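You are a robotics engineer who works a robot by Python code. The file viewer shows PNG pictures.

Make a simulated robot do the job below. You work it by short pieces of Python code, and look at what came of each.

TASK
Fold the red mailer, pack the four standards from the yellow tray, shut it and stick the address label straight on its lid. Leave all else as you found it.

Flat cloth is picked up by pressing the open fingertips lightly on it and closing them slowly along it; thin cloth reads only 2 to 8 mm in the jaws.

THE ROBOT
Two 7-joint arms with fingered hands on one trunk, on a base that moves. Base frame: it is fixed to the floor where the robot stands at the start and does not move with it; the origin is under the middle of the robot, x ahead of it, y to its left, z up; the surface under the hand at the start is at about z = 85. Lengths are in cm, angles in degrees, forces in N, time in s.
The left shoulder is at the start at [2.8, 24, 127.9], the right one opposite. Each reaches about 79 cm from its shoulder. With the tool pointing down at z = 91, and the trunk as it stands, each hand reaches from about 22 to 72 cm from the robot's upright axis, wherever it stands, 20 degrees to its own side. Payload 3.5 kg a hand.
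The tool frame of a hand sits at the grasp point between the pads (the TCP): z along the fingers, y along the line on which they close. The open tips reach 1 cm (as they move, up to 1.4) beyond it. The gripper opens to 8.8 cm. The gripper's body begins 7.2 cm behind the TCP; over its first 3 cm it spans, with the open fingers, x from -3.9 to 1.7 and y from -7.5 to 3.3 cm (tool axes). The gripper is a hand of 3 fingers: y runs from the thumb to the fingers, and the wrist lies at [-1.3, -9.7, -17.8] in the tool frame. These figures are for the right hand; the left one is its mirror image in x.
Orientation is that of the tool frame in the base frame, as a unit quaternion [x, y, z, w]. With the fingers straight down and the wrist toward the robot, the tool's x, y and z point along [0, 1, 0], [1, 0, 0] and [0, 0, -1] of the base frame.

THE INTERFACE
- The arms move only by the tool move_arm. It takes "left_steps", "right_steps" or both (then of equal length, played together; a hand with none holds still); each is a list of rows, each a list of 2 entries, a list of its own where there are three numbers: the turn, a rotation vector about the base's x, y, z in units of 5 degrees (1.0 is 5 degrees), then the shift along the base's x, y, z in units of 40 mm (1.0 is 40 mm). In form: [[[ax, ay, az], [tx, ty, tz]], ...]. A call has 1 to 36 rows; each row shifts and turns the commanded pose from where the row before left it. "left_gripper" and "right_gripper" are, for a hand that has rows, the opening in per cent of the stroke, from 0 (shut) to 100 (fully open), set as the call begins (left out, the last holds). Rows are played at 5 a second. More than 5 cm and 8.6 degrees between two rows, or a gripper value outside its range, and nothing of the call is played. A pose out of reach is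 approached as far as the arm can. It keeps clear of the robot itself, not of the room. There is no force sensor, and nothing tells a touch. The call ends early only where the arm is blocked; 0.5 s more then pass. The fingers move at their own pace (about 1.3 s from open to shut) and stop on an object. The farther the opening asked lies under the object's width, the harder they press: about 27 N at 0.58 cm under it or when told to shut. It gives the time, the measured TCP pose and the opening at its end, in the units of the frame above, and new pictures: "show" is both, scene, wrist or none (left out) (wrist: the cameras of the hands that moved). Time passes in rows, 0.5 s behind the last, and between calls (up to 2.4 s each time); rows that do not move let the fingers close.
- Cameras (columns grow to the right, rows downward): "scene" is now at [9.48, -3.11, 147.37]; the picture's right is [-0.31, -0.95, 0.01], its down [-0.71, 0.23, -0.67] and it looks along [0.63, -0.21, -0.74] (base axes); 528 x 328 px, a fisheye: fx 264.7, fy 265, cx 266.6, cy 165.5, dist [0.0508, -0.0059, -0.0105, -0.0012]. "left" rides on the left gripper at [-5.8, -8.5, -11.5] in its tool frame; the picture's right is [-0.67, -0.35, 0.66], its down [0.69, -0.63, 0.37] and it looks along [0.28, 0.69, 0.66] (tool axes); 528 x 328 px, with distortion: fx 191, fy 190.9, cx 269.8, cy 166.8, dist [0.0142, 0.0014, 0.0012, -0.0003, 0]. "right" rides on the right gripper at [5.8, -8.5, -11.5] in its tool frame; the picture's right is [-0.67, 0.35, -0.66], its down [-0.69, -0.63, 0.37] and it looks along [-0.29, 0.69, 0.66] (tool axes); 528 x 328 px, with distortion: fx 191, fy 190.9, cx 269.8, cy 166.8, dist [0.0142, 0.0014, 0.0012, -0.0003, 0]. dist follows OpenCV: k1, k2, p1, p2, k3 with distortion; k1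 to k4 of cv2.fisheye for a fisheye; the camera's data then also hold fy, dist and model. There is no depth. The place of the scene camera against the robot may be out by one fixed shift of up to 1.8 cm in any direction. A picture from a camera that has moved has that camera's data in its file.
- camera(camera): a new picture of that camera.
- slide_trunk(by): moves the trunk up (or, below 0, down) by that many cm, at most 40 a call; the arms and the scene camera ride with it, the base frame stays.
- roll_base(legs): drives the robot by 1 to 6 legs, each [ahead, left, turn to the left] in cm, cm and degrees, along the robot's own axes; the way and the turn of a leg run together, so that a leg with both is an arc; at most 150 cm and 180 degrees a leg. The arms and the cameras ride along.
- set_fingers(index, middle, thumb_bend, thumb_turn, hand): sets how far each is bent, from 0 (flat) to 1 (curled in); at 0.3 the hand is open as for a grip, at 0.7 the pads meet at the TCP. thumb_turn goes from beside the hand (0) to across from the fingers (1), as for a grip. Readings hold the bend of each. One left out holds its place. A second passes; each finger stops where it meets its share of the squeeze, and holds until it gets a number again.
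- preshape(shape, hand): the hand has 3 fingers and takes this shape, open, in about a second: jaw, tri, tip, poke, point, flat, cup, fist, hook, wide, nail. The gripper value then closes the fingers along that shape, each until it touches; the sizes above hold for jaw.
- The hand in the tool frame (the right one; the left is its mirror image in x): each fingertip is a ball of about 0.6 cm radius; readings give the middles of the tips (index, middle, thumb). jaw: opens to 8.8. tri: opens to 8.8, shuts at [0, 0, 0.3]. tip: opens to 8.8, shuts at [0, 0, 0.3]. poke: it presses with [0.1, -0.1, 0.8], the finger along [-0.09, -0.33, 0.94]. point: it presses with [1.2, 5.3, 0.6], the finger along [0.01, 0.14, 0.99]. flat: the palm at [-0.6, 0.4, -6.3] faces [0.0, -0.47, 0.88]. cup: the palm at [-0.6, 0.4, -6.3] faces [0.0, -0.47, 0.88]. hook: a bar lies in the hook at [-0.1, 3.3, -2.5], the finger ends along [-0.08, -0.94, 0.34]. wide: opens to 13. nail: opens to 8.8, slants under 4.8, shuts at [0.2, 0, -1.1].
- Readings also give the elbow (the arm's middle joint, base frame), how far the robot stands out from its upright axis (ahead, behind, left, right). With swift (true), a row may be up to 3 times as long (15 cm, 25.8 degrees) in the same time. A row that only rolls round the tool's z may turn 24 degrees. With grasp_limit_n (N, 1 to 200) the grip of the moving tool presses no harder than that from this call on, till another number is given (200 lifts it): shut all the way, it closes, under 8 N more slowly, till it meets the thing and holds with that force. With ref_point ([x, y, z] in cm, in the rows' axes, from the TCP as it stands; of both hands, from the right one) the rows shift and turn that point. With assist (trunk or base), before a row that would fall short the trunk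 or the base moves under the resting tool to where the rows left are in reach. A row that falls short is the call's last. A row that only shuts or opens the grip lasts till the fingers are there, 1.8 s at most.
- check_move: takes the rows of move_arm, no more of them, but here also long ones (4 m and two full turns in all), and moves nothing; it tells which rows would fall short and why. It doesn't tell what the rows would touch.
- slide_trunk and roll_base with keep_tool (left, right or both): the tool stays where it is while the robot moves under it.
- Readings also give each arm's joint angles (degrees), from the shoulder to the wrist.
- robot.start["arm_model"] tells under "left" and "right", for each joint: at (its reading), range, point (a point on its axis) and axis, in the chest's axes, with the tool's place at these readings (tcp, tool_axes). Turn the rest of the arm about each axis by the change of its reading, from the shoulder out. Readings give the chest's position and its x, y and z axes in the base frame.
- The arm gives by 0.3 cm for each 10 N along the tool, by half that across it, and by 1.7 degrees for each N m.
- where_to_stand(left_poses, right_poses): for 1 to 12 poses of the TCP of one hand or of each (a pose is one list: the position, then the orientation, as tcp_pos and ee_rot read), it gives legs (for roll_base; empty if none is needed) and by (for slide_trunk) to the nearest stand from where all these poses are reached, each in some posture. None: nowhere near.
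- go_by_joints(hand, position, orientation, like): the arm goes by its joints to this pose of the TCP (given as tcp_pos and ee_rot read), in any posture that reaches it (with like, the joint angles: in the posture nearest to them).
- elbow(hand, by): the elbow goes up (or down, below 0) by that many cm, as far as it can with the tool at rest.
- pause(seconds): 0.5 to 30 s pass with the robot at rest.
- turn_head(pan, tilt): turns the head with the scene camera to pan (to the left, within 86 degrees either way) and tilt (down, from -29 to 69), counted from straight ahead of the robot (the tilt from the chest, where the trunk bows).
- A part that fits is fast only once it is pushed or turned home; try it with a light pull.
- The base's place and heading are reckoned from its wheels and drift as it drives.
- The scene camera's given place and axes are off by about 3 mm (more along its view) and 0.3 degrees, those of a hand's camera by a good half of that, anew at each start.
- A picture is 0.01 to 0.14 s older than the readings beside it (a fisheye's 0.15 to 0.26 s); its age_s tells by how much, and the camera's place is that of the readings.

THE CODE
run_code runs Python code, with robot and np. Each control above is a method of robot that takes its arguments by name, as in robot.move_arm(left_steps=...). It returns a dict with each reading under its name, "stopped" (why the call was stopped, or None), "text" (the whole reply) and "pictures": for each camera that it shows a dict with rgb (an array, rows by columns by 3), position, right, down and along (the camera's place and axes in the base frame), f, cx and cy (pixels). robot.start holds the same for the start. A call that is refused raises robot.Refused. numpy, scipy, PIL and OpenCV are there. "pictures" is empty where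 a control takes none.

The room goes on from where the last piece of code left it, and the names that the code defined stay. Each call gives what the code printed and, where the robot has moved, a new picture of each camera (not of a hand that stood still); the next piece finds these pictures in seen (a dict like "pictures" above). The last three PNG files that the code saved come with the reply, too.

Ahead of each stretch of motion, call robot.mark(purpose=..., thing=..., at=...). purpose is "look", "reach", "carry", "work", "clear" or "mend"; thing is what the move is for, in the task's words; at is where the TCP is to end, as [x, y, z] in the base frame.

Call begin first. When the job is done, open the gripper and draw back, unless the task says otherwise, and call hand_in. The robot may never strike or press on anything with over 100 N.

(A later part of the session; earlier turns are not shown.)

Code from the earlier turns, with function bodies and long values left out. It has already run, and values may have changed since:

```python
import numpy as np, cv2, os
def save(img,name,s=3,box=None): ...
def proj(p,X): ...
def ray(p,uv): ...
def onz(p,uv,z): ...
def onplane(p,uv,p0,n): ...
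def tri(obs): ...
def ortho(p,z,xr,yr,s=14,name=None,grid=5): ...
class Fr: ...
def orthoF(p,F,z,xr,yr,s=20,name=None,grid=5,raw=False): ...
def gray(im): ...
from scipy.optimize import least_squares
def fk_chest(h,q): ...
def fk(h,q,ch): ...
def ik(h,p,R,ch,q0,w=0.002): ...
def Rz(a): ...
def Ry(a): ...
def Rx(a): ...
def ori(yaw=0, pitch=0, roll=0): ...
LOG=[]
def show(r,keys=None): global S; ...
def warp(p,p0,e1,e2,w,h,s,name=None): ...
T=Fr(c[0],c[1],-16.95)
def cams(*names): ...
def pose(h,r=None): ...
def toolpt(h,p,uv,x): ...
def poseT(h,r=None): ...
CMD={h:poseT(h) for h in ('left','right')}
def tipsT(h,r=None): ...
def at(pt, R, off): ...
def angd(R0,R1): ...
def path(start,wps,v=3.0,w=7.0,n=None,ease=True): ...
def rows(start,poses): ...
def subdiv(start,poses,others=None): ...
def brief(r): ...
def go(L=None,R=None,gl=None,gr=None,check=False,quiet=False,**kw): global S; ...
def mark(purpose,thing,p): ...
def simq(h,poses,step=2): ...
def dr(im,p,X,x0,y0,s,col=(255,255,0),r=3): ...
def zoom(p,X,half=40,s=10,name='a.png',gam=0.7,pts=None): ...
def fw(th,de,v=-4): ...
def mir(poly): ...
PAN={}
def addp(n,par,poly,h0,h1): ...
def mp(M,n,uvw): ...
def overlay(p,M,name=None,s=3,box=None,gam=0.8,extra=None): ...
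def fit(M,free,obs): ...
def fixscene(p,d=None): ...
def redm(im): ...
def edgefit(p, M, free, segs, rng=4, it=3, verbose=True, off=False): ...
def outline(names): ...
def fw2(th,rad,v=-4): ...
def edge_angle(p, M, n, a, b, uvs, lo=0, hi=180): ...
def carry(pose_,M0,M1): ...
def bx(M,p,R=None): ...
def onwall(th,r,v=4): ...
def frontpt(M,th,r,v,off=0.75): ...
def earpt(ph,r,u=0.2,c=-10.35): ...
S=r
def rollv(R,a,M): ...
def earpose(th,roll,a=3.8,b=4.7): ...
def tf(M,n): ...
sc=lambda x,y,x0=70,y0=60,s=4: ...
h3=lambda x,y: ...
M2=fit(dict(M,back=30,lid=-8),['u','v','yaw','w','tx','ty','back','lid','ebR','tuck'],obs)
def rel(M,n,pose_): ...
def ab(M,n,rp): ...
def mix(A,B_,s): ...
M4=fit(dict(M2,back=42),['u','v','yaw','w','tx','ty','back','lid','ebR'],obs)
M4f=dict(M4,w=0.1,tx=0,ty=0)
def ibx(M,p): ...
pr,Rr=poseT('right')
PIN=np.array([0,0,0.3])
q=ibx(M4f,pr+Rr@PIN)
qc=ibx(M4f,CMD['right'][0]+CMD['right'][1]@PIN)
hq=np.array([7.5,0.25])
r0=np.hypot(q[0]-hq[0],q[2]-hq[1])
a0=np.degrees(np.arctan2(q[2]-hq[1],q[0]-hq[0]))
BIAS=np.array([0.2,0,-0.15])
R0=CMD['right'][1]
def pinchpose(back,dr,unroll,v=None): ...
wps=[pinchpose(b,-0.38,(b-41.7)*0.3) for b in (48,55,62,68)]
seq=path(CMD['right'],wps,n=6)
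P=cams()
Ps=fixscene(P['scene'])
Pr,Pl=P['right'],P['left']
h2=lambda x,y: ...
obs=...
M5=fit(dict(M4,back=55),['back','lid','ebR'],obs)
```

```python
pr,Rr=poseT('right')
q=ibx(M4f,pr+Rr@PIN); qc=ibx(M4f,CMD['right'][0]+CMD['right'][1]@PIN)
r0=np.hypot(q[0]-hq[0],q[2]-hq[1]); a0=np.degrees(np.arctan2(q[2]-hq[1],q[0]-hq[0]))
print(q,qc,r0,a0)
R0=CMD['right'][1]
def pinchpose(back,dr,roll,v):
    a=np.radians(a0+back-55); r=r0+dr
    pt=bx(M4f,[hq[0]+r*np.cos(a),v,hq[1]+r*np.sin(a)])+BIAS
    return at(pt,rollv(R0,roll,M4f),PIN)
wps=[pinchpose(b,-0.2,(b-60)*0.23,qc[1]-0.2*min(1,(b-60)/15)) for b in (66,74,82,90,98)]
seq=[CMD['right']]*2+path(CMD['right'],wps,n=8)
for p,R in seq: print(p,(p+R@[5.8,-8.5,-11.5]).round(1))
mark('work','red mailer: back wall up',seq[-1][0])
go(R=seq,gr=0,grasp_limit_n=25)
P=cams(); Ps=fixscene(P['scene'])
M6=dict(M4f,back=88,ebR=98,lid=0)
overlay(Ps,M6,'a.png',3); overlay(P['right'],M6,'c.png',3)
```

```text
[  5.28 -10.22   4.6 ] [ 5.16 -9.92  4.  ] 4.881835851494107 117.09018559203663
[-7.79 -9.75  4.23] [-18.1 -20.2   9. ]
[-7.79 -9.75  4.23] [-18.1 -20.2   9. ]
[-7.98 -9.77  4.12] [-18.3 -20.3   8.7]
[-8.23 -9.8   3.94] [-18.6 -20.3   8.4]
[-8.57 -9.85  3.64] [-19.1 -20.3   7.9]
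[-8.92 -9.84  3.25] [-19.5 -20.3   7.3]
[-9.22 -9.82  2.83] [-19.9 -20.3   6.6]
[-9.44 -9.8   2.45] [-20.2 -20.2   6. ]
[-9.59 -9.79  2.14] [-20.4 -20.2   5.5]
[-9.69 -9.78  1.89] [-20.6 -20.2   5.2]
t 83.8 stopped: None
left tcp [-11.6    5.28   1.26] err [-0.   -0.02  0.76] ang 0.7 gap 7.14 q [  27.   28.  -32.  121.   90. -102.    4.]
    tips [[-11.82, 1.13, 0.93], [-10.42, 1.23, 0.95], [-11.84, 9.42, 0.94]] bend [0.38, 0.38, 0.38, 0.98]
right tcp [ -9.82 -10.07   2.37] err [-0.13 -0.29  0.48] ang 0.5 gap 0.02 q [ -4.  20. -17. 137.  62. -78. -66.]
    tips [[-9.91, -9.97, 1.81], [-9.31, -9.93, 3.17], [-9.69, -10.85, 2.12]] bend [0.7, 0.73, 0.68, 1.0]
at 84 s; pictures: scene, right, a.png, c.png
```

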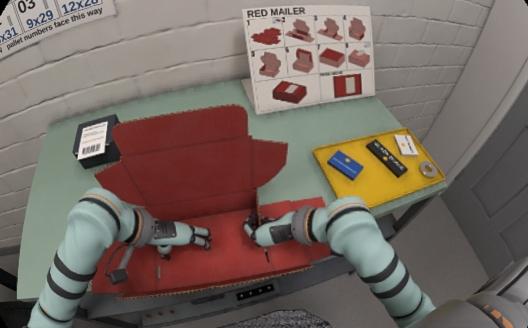

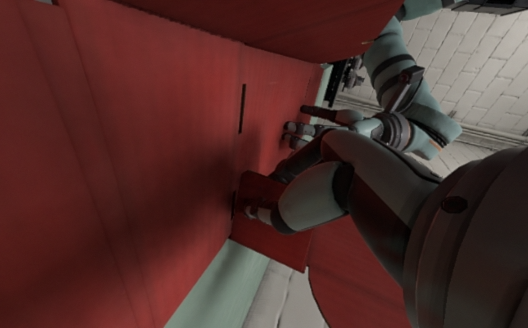

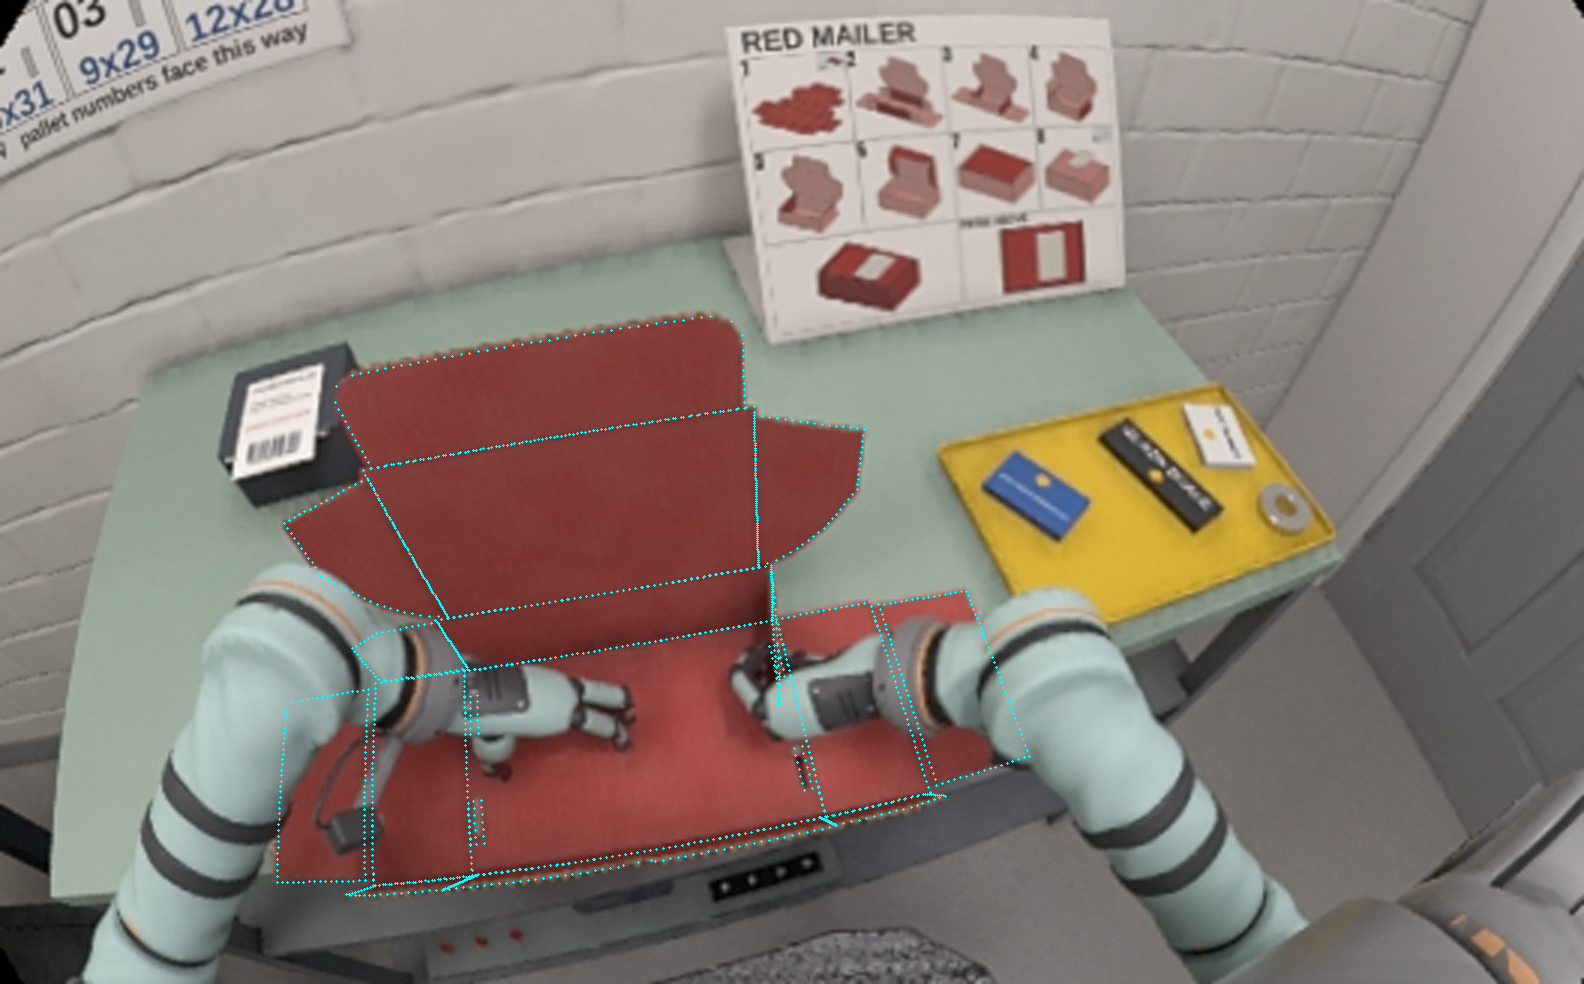

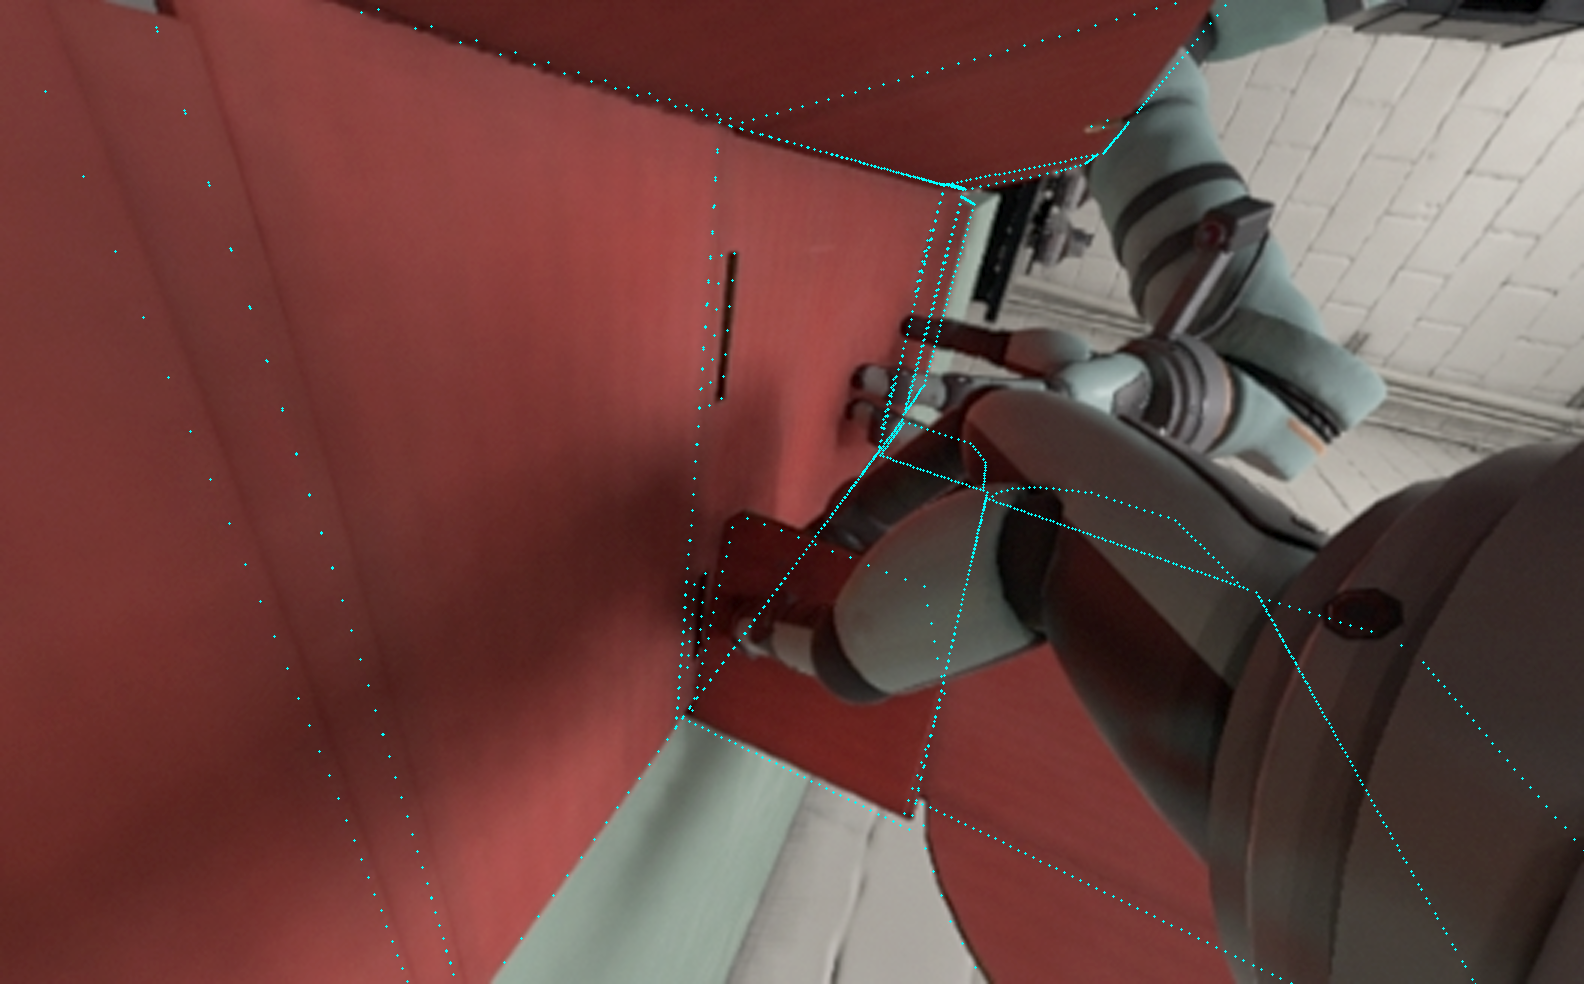

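```python
Pr,Pl=P['right'],P['left']
def g(im,gam=0.55): return np.clip((im/255.)**gam*270,0,255).astype(np.uint8)
save(g(Pl['rgb']),'a.png',5,(60,90,360,300)); save(g(Pr['rgb']),'b.png',7,(260,20,480,190)); save(g(Ps['rgb']),'c.png',8,(70,185,230,300))
print([k for k in S if k not in('text','pictures')])
for r in LOG[::3]:
    print(r.get('t'),r['right_bend'],np.round(r['right_fingertips'],2).tolist())
```

```text
['stopped', 't', 'left_tcp_pos', 'left_ee_rot', 'left_finger_gap', 'left_shape', 'left_bend', 'left_fingertips', 'left_joint angles', 'left_elbow', 'right_tcp_pos', 'right_ee_rot', 'right_finger_gap', 'right_shape', 'right_bend', 'right_fingertips', 'right_joint angles', 'right_elbow', "right joints allow a turn about the tool's z of", 'trunk travel left (down, up)', 'robot x, y, heading', 'stands out', 'chest position', 'chest axes', 'head pan, tilt']
2.2 [0.3, 0.3, 0.3, 0.97] [[0.54, 4.95, 0.17], [-0.84, 4.96, 0.28], [0.01, -4.87, 0.09]]
8.9 [0.6, 0.93, 0.39, 1.0] [[0.01, 2.58, -1.05], [-0.79, -0.38, -4.0], [0.08, -2.59, -1.23]]
13.5 [0.59, 0.93, 0.39, 1.0] [[0.11, 2.65, -1.01], [-0.79, -0.38, -4.0], [0.05, -2.72, -1.19]]
21.3 [0.9, 0.93, 0.38, 1.0] [[0.34, -1.24, -3.12], [-0.79, -0.38, -4.0], [0.14, -2.76, -1.18]]
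28.0 [0.9, 0.93, 0.39, 1.0] [[0.3, -1.38, -3.2], [-0.79, -0.38, -4.0], [0.11, -2.63, -1.08]]
42.2 [0.0, 0.0, 0.32, 0.0] [[0.96, 8.11, -2.0], [-0.81, 9.45, -2.3], [3.41, 4.84, -4.01]]
52.9 [0.6, 0.93, 0.38, 1.0] [[0.07, 2.67, -1.06], [-0.68, -0.32, -4.0], [0.03, -2.7, -1.09]]
61.9 [0.9, 0.93, 0.39, 1.0] [[0.3, -1.33, -3.19], [-0.68, -0.32, -4.0], [0.05, -2.74, -1.11]]
67.9 [0.9, 0.93, 0.39, 1.0] [[0.3, -1.33, -3.19], [-0.68, -0.32, -4.0], [-0.01, -2.64, -1.21]]
75.6 [0.7, 0.71, 0.69, 1.0] [[0.39, 0.25, 0.34], [-0.82, 0.47, 0.18], [0.01, -0.74, 0.2]]
81.3 [0.7, 0.73, 0.66, 1.0] [[0.54, 0.1, 0.2], [-0.94, 0.01, -0.02], [-0.13, -1.23, 0.33]]
at 84 s; pictures: a.png, b.png, c.png
```

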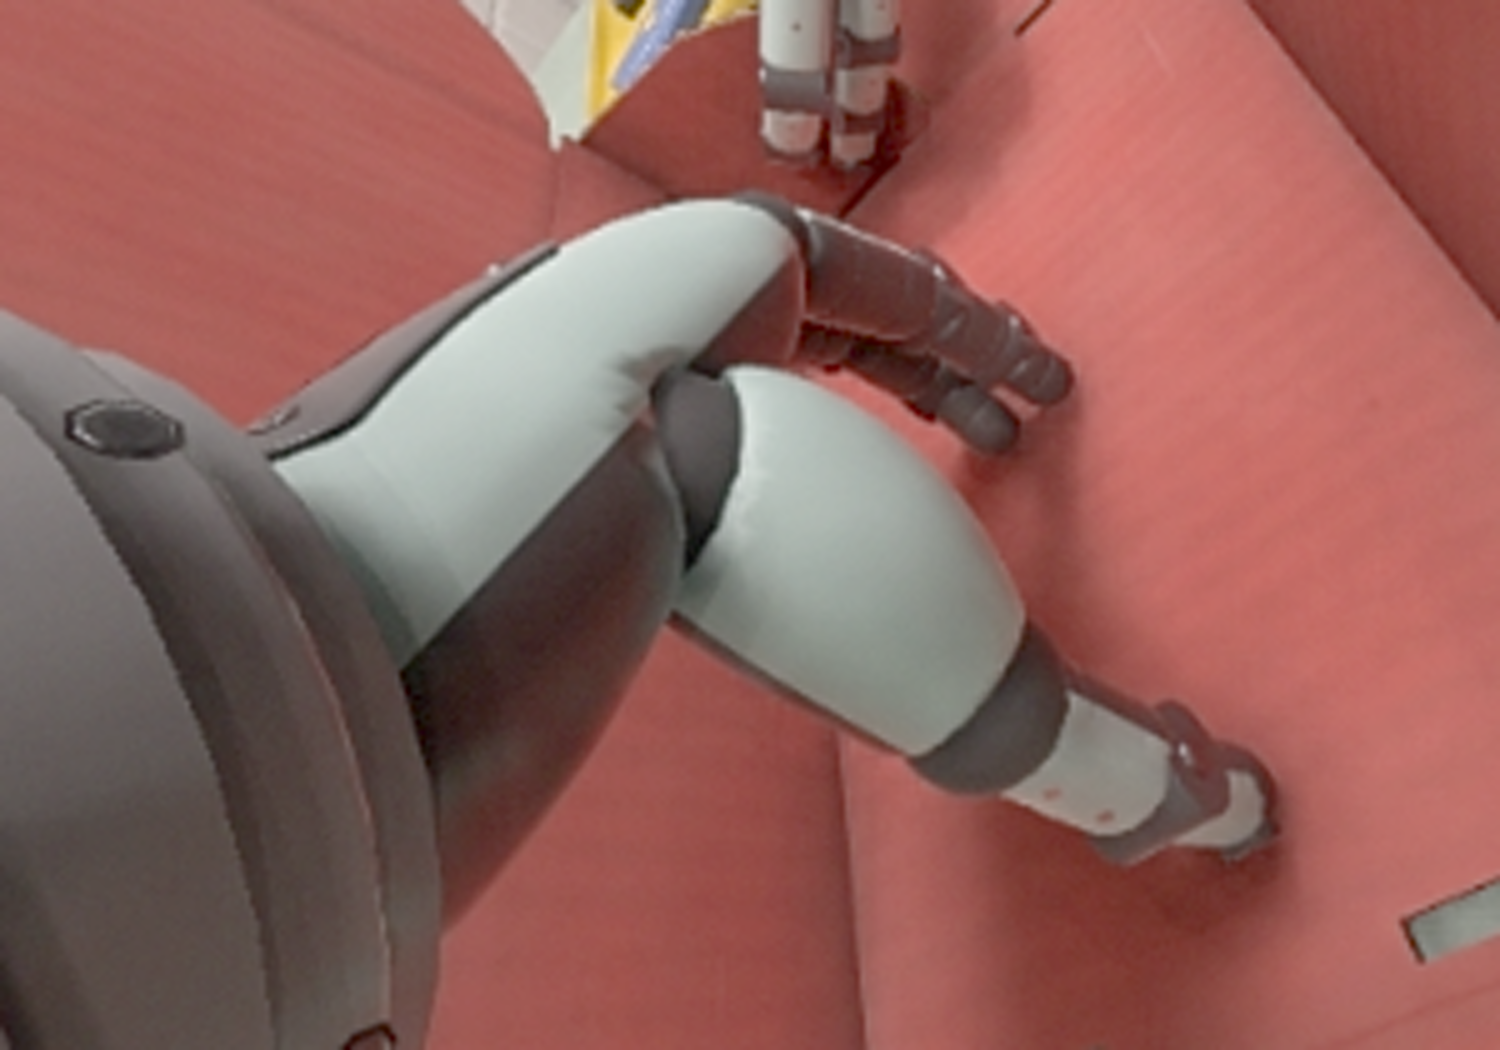

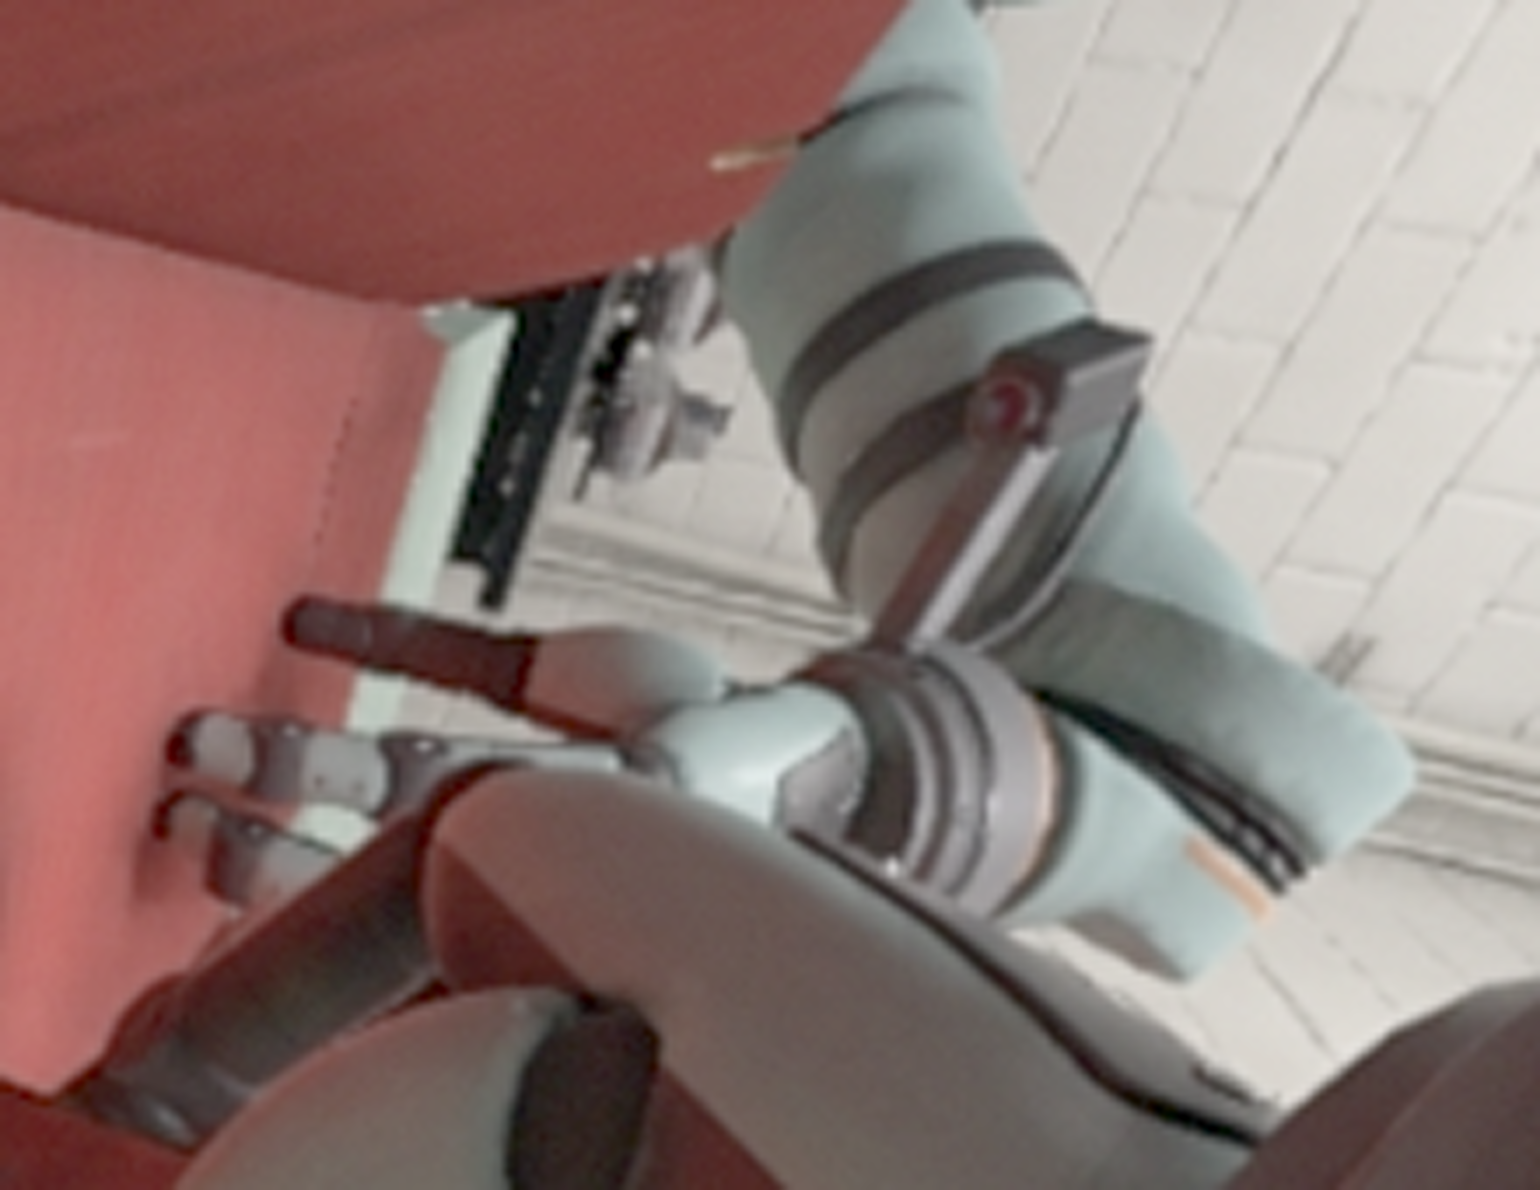

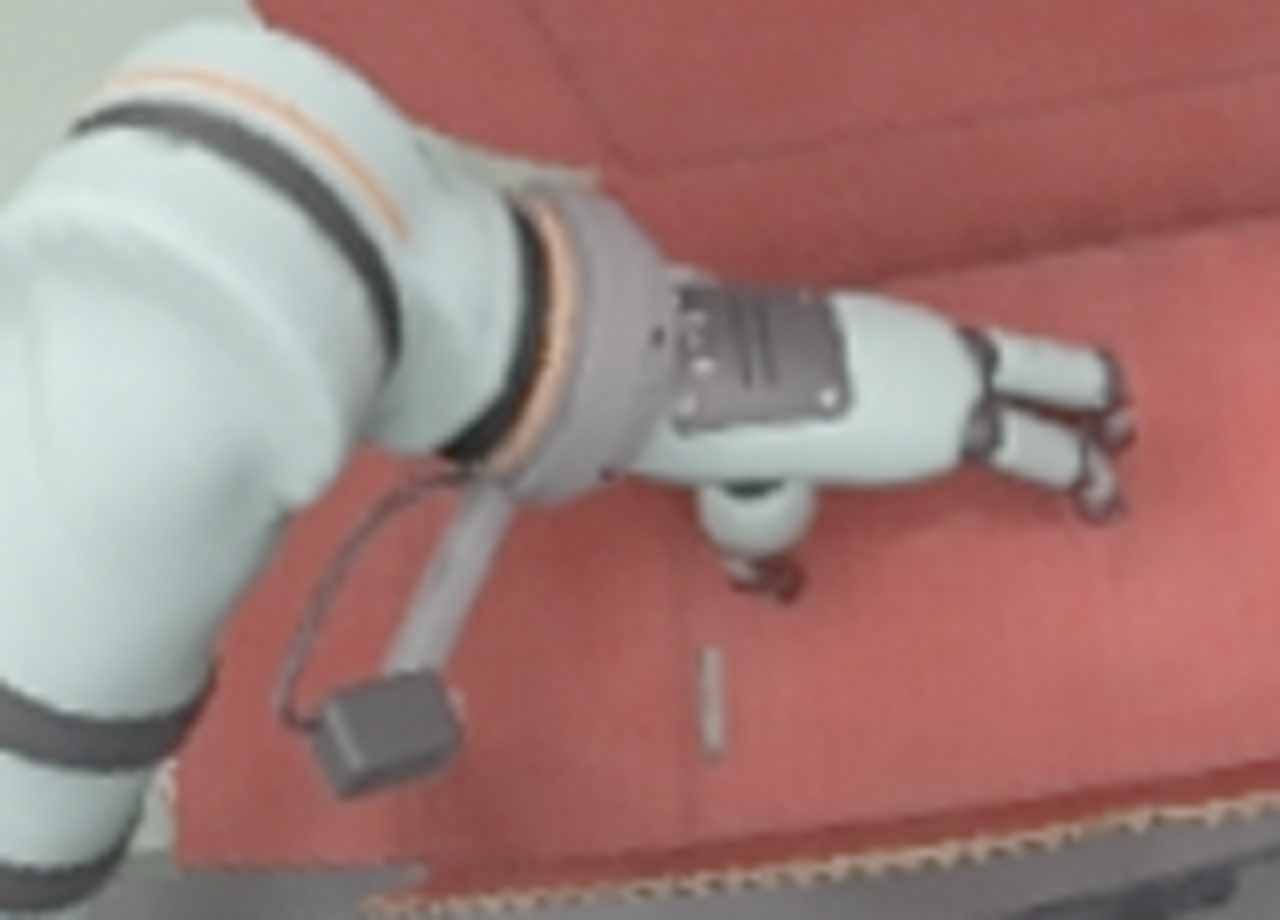

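```python
a5=lambda x,y:sc(x,y,60,90,5); b7=lambda x,y:sc(x,y,260,20,7); c8=lambda x,y:sc(x,y,70,185,8)
def tri2(obs):
    f=lambda X:np.concatenate([proj(p,X)-np.array(uv) for p,uv in obs])
    r=least_squares(f,T.w([-12,5,5])); return T.l(r.x),np.abs(r.fun).max()
pl,Rl=poseT('left')
for n,o in dict(iMCP=[(Pr,b7(655,770)),(Ps,c8(975,432))],iPIP=[(Pr,b7(410,770)),(Ps,c8(1088,470)),(Pl,a5(950,305))],iDIP=[(Pr,b7(280,757)),(Pl,a5(1020,350))],iT=[(Pr,b7(200,737)),(Pl,a5(1050,380))],
  mPIP=[(Ps,c8(1108,378)),(Pl,a5(880,365))],mDIP=[(Pr,b7(245,865)),(Pl,a5(955,405))],
  tC=[(Pl,a5(700,460)),(Pr,b7(720,700))],tM=[(Pl,a5(990,720)),(Pr,b7(525,665))],tI=[(Pl,a5(1170,790)),(Pr,b7(370,632))],tT=[(Pl,a5(1240,810)),(Pr,b7(310,620))],
  cam=[(Pr,b7(1080,385)),(Ps,c8(390,735))],wr=[(Pr,b7(1230,870)),(Ps,c8(290,250))],fl=[(Pr,b7(970,780)),(Ps,c8(590,340))]).items():
    X,e=tri2(o); print(n,((X-pl)@Rl).round(2),round(e,1))
print(S['left_fingertips'],S['left_bend'])
for r in LOG: 
    if r['right_bend'][0]==0: print(r['t'],r['right_bend'],r['right_fingertips'])
```

```text
iMCP [-1.52  2.27 -6.9 ] 1.7
iPIP [-1.24  3.81 -2.83] 2.2
iDIP [-1.05  3.94 -0.83] 1.4
iT [-0.87  4.05  0.44] 0.4
mPIP [ 1.19  5.37 -1.82] 1.3
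mDIP [ 0.81  4.46 -0.67] 1.8
tC [-1.37 -2.56 -7.99] 0.1
tM [-0.57 -3.92 -4.41] 0.6
tI [-0.29 -4.17 -1.11] 1.1
tT [-0.29 -4.31  0.33] 0.3
cam [ -6.65  -9.46 -12.75] 0.2
wr [  0.73  -7.45 -19.08] 4.0
fl [ -0.22  -4.09 -13.22] 2.0
[[-0.49, 4.12, 0.37], [0.92, 4.12, 0.35], [0.03, -4.15, 0.28]] [0.38, 0.38, 0.38, 0.98]
33.1 [0.0, 0.0, 0.32, 0.0] [[0.96, 8.11, -2.0], [-0.95, 8.94, -1.64], [3.41, 4.84, -4.01]]
37.5 [0.0, 0.0, 0.32, 0.0] [[0.96, 8.11, -2.0], [-0.95, 8.94, -1.64], [3.41, 4.84, -4.01]]
42.2 [0.0, 0.0, 0.32, 0.0] [[0.96, 8.11, -2.0], [-0.81, 9.45, -2.3], [3.41, 4.84, -4.01]]
45.4 [0.0, 0.0, 0.32, 0.0] [[0.96, 8.11, -2.0], [-0.88, 8.92, -1.65], [3.41, 4.84, -4.01]]
50.3 [0.0, 0.0, 0.32, 0.0] [[0.96, 8.11, -2.0], [-0.88, 8.92, -1.65], [3.41, 4.84, -4.01]]
at 84 s; pictures: none, as the robot has not moved
```

```python
def hand_joints(bi,bm,bt):
    # right-hand joints (index, middle, thumb) for bends 0..1, interpolated from readings
    I={0:[(1.1,2.1,-7),(1.03,5.45,-4.2),(1,7,-2.9),(0.96,8.11,-2.0)],
       0.3:[(1.1,2.1,-7),(0.85,4.2,-3.2),(0.65,4.7,-1.2),(0.54,4.95,0.17)],
       0.7:[(1.1,2.1,-7),(0.85,1.8,-2.65),(0.65,0.85,-1.0),(0.5,0.6,0.3)],
       1.0:[(1.1,2.1,-7),(0.85,0.6,-2.9),(0.6,-1.2,-3.0),(0.3,-1.6,-4.2)]}
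    Mi={0:[(-0.95,2.4,-7.1),(-0.95,6.0,-4.1),(-0.95,7.8,-2.6),(-0.95,8.94,-1.64)],
       0.3:[(-0.95,2.4,-7.1),(-0.95,5.2,-3.2),(-0.9,5.1,-1.1),(-0.87,4.98,0.28)],
       0.7:[(-0.95,2.4,-7.1),(-0.95,2.7,-2.4),(-0.9,0.9,-1.0),(-0.9,0.6,0.3)],
       1.0:[(-0.95,2.4,-7.1),(-0.95,1.3,-2.5),(-0.85,-0.6,-3.1),(-0.8,-0.4,-4.4)]}
    Th={0:[(1,-2.5,-8),(0.3,-5.0,-5.0),(0,-6.7,-2.3),(0,-7.3,-1.0)],
       0.3:[(1,-2.5,-8),(0.3,-4.3,-4.5),(0,-4.8,-1.3),(0,-4.9,0.1)],
       0.7:[(1,-2.5,-8),(0.3,-2.4,-4.1),(0,-0.9,-1.1),(0,-0.7,0.3)],
       1.0:[(1,-2.5,-8),(0.3,-1.2,-4.3),(0,1.5,-2.4),(0,2.6,-2.2)]}
    def ip(D,b):
        k=sorted(D); A=np.array([D[x] for x in k],float)
        return np.array([[np.interp(b,k,A[:,j,c]) for c in range(3)] for j in range(4)])
    return ip(I,bi),ip(Mi,bm),ip(Th,bt)
def hand_spheres(h,bi=0.3,bm=None,bt=None):
    bm=bi if bm is None else bm; bt=bi if bt is None else bt
    out=[]
    def cap(n,a,b,ra,rb,st=0.3):
        a=np.array(a,float);b=np.array(b,float);k=max(2,int(np.linalg.norm(b-a)/st)+1)
        for t in np.linspace(0,1,k): out.append((n,a+(b-a)*t,ra+(rb-ra)*t))
    for n,J,rs in zip(('index','middle','thumb'),hand_joints(bi,bm,bt),((0.8,0.75,0.68,0.6),(0.8,0.75,0.68,0.6),(1.3,0.95,0.72,0.62))):
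        for j in range(3): cap(n+'PMD'[j],J[j],J[j+1],rs[j],rs[j+1])
    for x in (0.7,-0.9): cap('palm',(x,1.2,-7.7),(x-0.6,-4,-11.6),1.4,1.9,0.8)
    cap('flange',(-1.3,-5.6,-13.2),(-1.3,-6.6,-14),4.0,4.0); cap('wrist',(-1.3,-9.2,-18.2),(-1.3,-9.7,-17.8),6,6)
    cap('cam',(6.3,-9,-12.3),(6.6,-9.5,-12.8),1.7,1.7); cap('cam',(6,-9,-12.3),(1,-7,-13),0.7,0.7,0.8)
    C=np.array([o[1] for o in out]); 
    if h=='left': C[:,0]*=-1
    return np.array([o[0] for o in out]),C,np.array([o[2] for o in out])
from matplotlib.path import Path as MP
def pdist(M,n,X):
    R,t=tf(M,n); L=(X-t)@R; q=PAN[n]['poly'][:,:2]; ins=MP(q).contains_points(L[:,:2])
    d=np.full(len(X),1e9)
    for a,b in zip(q,np.roll(q,-1,0)):
        s=np.clip((L[:,:2]-a)@(b-a)/((b-a)@(b-a)),0,1); d=np.minimum(d,np.linalg.norm(L[:,:2]-a-s[:,None]*(b-a),axis=1))
    d[ins]=0
    return np.hypot(d,np.maximum(np.abs(L[:,2])-0.11,0))
def clear(M,pose_,HSp,names=None,thr=0.6,skip=()):
    N,C,r=HSp; X=pose_[0]+C@pose_[1].T; res=[]
    for n in (names or PAN):
        if n in skip: continue
        d=pdist(M,n,X)-r; i=d.argmin()
        if d[i]<thr: res.append('%s/%s %.2f'%(n,N[i],d[i]))
    d=np.hypot(np.maximum(-15.7-X[:,0],0),np.maximum(X[:,2],0))-r; i=d.argmin()
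    if d[i]<thr: res.append('table/%s %.2f'%(N[i],d[i]))
    return res
def pushed(M,n,pose_,HSp,lo,hi=175,names=None):
    # smallest crease angle >= lo at which the panel is free of the hand
    N,C,r=HSp; X=pose_[0]+C@pose_[1].T; who=None
    for a in np.arange(lo,hi+.1,1.0):
        m=dict(M); m[n]=a; d=np.min([pdist(m,k,X) for k in (names or [n])],0)-r
        if d.min()>=0: return a,who
        i=d.argmin(); R,t=tf(m,n); who=(str(N[i]),((X[i]-t)@R).round(1).tolist())
    return hi+1,who
M6=edgefit(Ps,M6,['u','v','yaw','back','lid'],[s for s in outline(['tuck','flL','flR','inR','sideR']) ],rng=3)
M6=dict(M6,front=68,efR=8)
print(M6)
```

```text
Traceback (most recent call last):
  File "code52", line 34, in <module>
    from matplotlib.path import Path as MP
ModuleNotFoundError: No module named 'matplotlib'
at 84 s; pictures: none, as the robot has not moved
```

```python
def inpoly(q,X):
    ins=np.zeros(len(X),bool)
    for a,b in zip(q,np.roll(q,-1,0)):
        if a[1]==b[1]: continue
        ins^=((a[1]>X[:,1])!=(b[1]>X[:,1]))&(X[:,0]<a[0]+(X[:,1]-a[1])*(b[0]-a[0])/(b[1]-a[1]))
    return ins
def pdist(M,n,X):
    R,t=tf(M,n); L=(X-t)@R; q=PAN[n]['poly'][:,:2]; ins=inpoly(q,L[:,:2])
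    d=np.full(len(X),1e9)
    for a,b in zip(q,np.roll(q,-1,0)):
        s=np.clip((L[:,:2]-a)@(b-a)/((b-a)@(b-a)),0,1); d=np.minimum(d,np.linalg.norm(L[:,:2]-a-s[:,None]*(b-a),axis=1))
    d[ins]=0
    return np.hypot(d,np.maximum(np.abs(L[:,2])-0.11,0))
def clear(M,pose_,HSp,names=None,thr=0.6,skip=()):
    N,C,r=HSp; X=pose_[0]+C@pose_[1].T; res=[]
    for n in (names or PAN):
        if n in skip: continue
        d=pdist(M,n,X)-r; i=d.argmin()
        if d[i]<thr: res.append('%s/%s %.2f'%(n,N[i],d[i]))
    d=np.hypot(np.maximum(-15.7-X[:,0],0),np.maximum(X[:,2],0))-r; i=d.argmin()
    if d[i]<thr: res.append('table/%s %.2f'%(N[i],d[i]))
    return res
def pushed(M,n,pose_,HSp,lo,hi=175,names=None):
    N,C,r=HSp; X=pose_[0]+C@pose_[1].T; who=None
    for a in np.arange(lo,hi+.1,1.0):
        m=dict(M); m[n]=a; d=np.min([pdist(m,k,X) for k in (names or [n])],0)-r
        if d.min()>=0: return a,who
        i=d.argmin(); R,t=tf(m,n); who=(str(N[i]),((X[i]-t)@R).round(1).tolist())
    return hi+1,who
M6=edgefit(Ps,M6,['u','v','yaw','back','lid'],outline(['tuck','flL','flR','inR','sideR']),rng=3)
M6=dict(M6,front=68,efR=8)
print(M6)
JL=hand_spheres('left',0.3)
MT=np.array([0.87,4.98,0.28]); IT=np.array([-0.54,4.95,0.17]); FT=(MT+IT)/2
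def rb(M,yaw,pitch,lean): # box-relative orientation; lean>0: wrist leans toward the robot
    return Rz(M['yaw'])@Ry(-lean)@ori(yaw,pitch)
def lp(M,p,yaw,pitch,lean,off=FT): return at(bx(M,p),rb(M,yaw,pitch,lean),off)
W1=[lp(M6,(1,13,10.5),-82,0,5),lp(M6,(5.5,20.6,9.0),-78,0,5),lp(M6,(9.3,20,5.5),-75,0,5),lp(M6,(9.6,17.6,3.2),-75,0,5)]
W2=[lp(M6,(7.8,17.6,3),-75,0,6),lp(M6,(5,17,3),-72,0,8),lp(M6,(3,15,3),-68,0,10),lp(M6,(2.2,12,3),-65,0,12),lp(M6,(2.3,8.8,3),-62,0,13),lp(M6,(3.3,6.2,3),-60,0,14),lp(M6,(4.9,5.2,3),-60,0,14)]
st=CMD['left']; up=(st[0]+[0,0.5,3],st[1])
s1=path(st,[up]+W1,v=3.5); s2=path(W1[-1],W2,v=1.6)
for p in s1: print(p[0],clear(M6,p,JL,thr=1.0))
a=0
for p in s2:
    a,who=pushed(M6,'ebL',p,JL,a); print(p[0],a,who,clear(dict(M6,ebL=a),p,JL,thr=1.0,skip=['ebL']))
simq('left',s1+s2,3)
```

```text
{'u': -11.72, 'v': 0.7, 'yaw': -5.03, 'back': 91.18, 'lid': -4.31} n 124 rms 0.51 [0. 0. 0.]
{'u': -11.716502138558564, 'v': 0.7007671125672675, 'yaw': -5.034588549573032, 'front': 68, 'back': 91.17787844374442, 'lid': -4.313441283644321, 'tuck': 2.8037052387184573, 'efL': 0.0, 'ebL': 0.0, 'sideL': 0.0, 'spL': 0.0, 'inL': 0.0, 'flL': 0.0, 'efR': 8, 'ebR': 98, 'sideR': 0.0, 'spR': 0.0, 'inR': 0.0, 'flR': 0.0, 'w': 0.1, 'tx': 0, 'ty': 0}
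[-11.6    5.55   2.55] []
[-11.59   6.16   4.27] []
[-11.48   7.75   6.11] []
[-11.21  10.6    8.11] []
[-10.74  14.43   9.84] []
[-10.07  18.26  10.65] []
[-8.56 22.17 10.35] []
[-6.21 25.25  9.56] []
[-3.93 25.52  8.29] []
[-1.92 24.91  6.19] []
[-1.68 23.92  4.63] ['ebL/indexD 0.73']
[-1.64 22.25  3.3 ] ['ebL/indexM 0.09']
[-2.55 22.37  3.16] 8.0 ('indexM', [13.0, 17.9, -0.8]) []
[-3.55 22.41  3.07] 17.0 ('indexM', [12.9, 18.0, -0.8]) []
[-4.75 22.33  3.03] 26.0 ('indexM', [12.9, 18.1, -0.7]) []
[-6.13 22.09  3.  ] 37.0 ('indexM', [12.9, 18.3, -0.8]) []
[-7.55 21.51  2.95] 48.0 ('indexM', [12.6, 18.3, -0.7]) []
[-8.89 20.26  2.88] 62.0 ('indexM', [12.6, 18.3, -0.7]) []
[-9.8  18.69  2.81] 77.0 ('indexM', [11.6, 17.7, -0.7]) []
[-10.36  16.89   2.75] 95.0 ('indexD', [10.3, 17.2, -0.6]) []
[-10.64  15.14   2.7 ] 111.0 ('indexD', [10.3, 17.3, -0.6]) []
[-10.72  13.55   2.66] 127.0 ('middleM', [11.8, 16.5, -0.7]) []
[-10.5   12.11   2.61] 141.0 ('middleD', [10.4, 16.8, -0.7]) ['sideL/thumbD 1.00']
[-10.12  11.05   2.58] 151.0 ('middleD', [10.4, 17.2, -0.7]) ['sideL/thumbD 0.94']
[-9.49 10.37  2.58] 159.0 ('middleD', [10.4, 17.3, -0.6]) ['sideL/thumbD 0.94']
[-8.6   9.88  2.58] 169.0 ('middleD', [10.4, 17.3, -0.7]) ['sideL/thumbD 0.94']
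2 [  32.   34.  -29.  126.   99. -105.   10.] err 0.00 elbow [-26.  39.  11.] wrist [-11.  18.  24.]
5 [  26.   49.  -11.  129.  117. -106.   -0.] err 0.00 elbow [-29.  46.  15.] wrist [-11.  28.  28.]
8 [  25.   49.   -4.  112.  118. -108.  -14.] err 0.00 elbow [-30.  46.  14.] wrist [-6. 35. 26.]
11 [  25.   39.   -9.  106.  106. -105.  -18.] err 0.00 elbow [-29.  42.  11.] wrist [-4. 32. 21.]
14 [  19.   40.   -6.  114.  104. -103.  -17.] err 0.00 elbow [-32.  43.  10.] wrist [-7. 32. 21.]
17 [  9.  36.  -5. 127.  94. -99. -11.] err 0.00 elbow [-37.  42.   8.] wrist [-13.  30.  20.]
20 [  7.  28. -11. 135.  78. -99.  -4.] err 0.00 elbow [-38.  38.   5.] wrist [-17.  25.  19.]
23 [  8.  22. -18. 134.  68. -99.   1.] err 0.00 elbow [-38.  34.   4.] wrist [-17.  21.  19.]
25 [ 11.  20. -19. 131.  66. -99.   1.] err 0.00 elbow [-36.  33.   4.] wrist [-16.  20.  19.]
at 84 s; pictures: none, as the robot has not moved
```

```python
M6=dict(M6,u=-11.8,v=0.65,yaw=-4.95,back=89.5,lid=-2)
W1=[lp(M6,(1,13,10.2),-82,0,5),lp(M6,(5.5,20.6,8.6),-78,0,5),lp(M6,(9.6,20,5.5),-75,0,5),lp(M6,(10.1,17.6,3.2),-75,0,5)]
s1=path(st,[up]+W1,v=3.5)
for p in s1: print(clear(M6,p,JL,thr=1.0),end='')
mark('reach','red mailer: rear left ear',s1[-1][0])
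go(L=s1,gl=100)
P=cams(); Ps=fixscene(P['scene'])
overlay(Ps,M6,'a.png',3); overlay(P['left'],M6,'b.png',3); overlay(P['right'],M6,'c.png',3)
```

```text
[][][][][][][][][][]['ebL/indexD 0.94']['ebL/indexM 0.43']t 86.7 stopped: None
left tcp [-1.45 22.29  3.57] err [-0.19  0.12  0.27] ang 0.2 gap 8.33 q [  26.   40.   -9.  106.  107. -104.  -17.]
    tips [[-1.23, 17.39, 3.45], [0.33, 17.48, 3.42], [-2.36, 27.16, 3.37]] bend [0.3, 0.3, 0.34, 0.97]
right tcp [-9.73 -9.75  2.21] err [-0.04  0.03  0.32] ang 0.2 gap 0.02 q [ -4.  20. -17. 137.  63. -78. -66.]
    tips [[-9.82, -9.65, 1.65], [-9.17, -9.54, 2.81], [-9.6, -10.52, 1.95]] bend [0.7, 0.73, 0.68, 1.0]
at 87 s; pictures: scene, left, a.png, b.png, c.png
```

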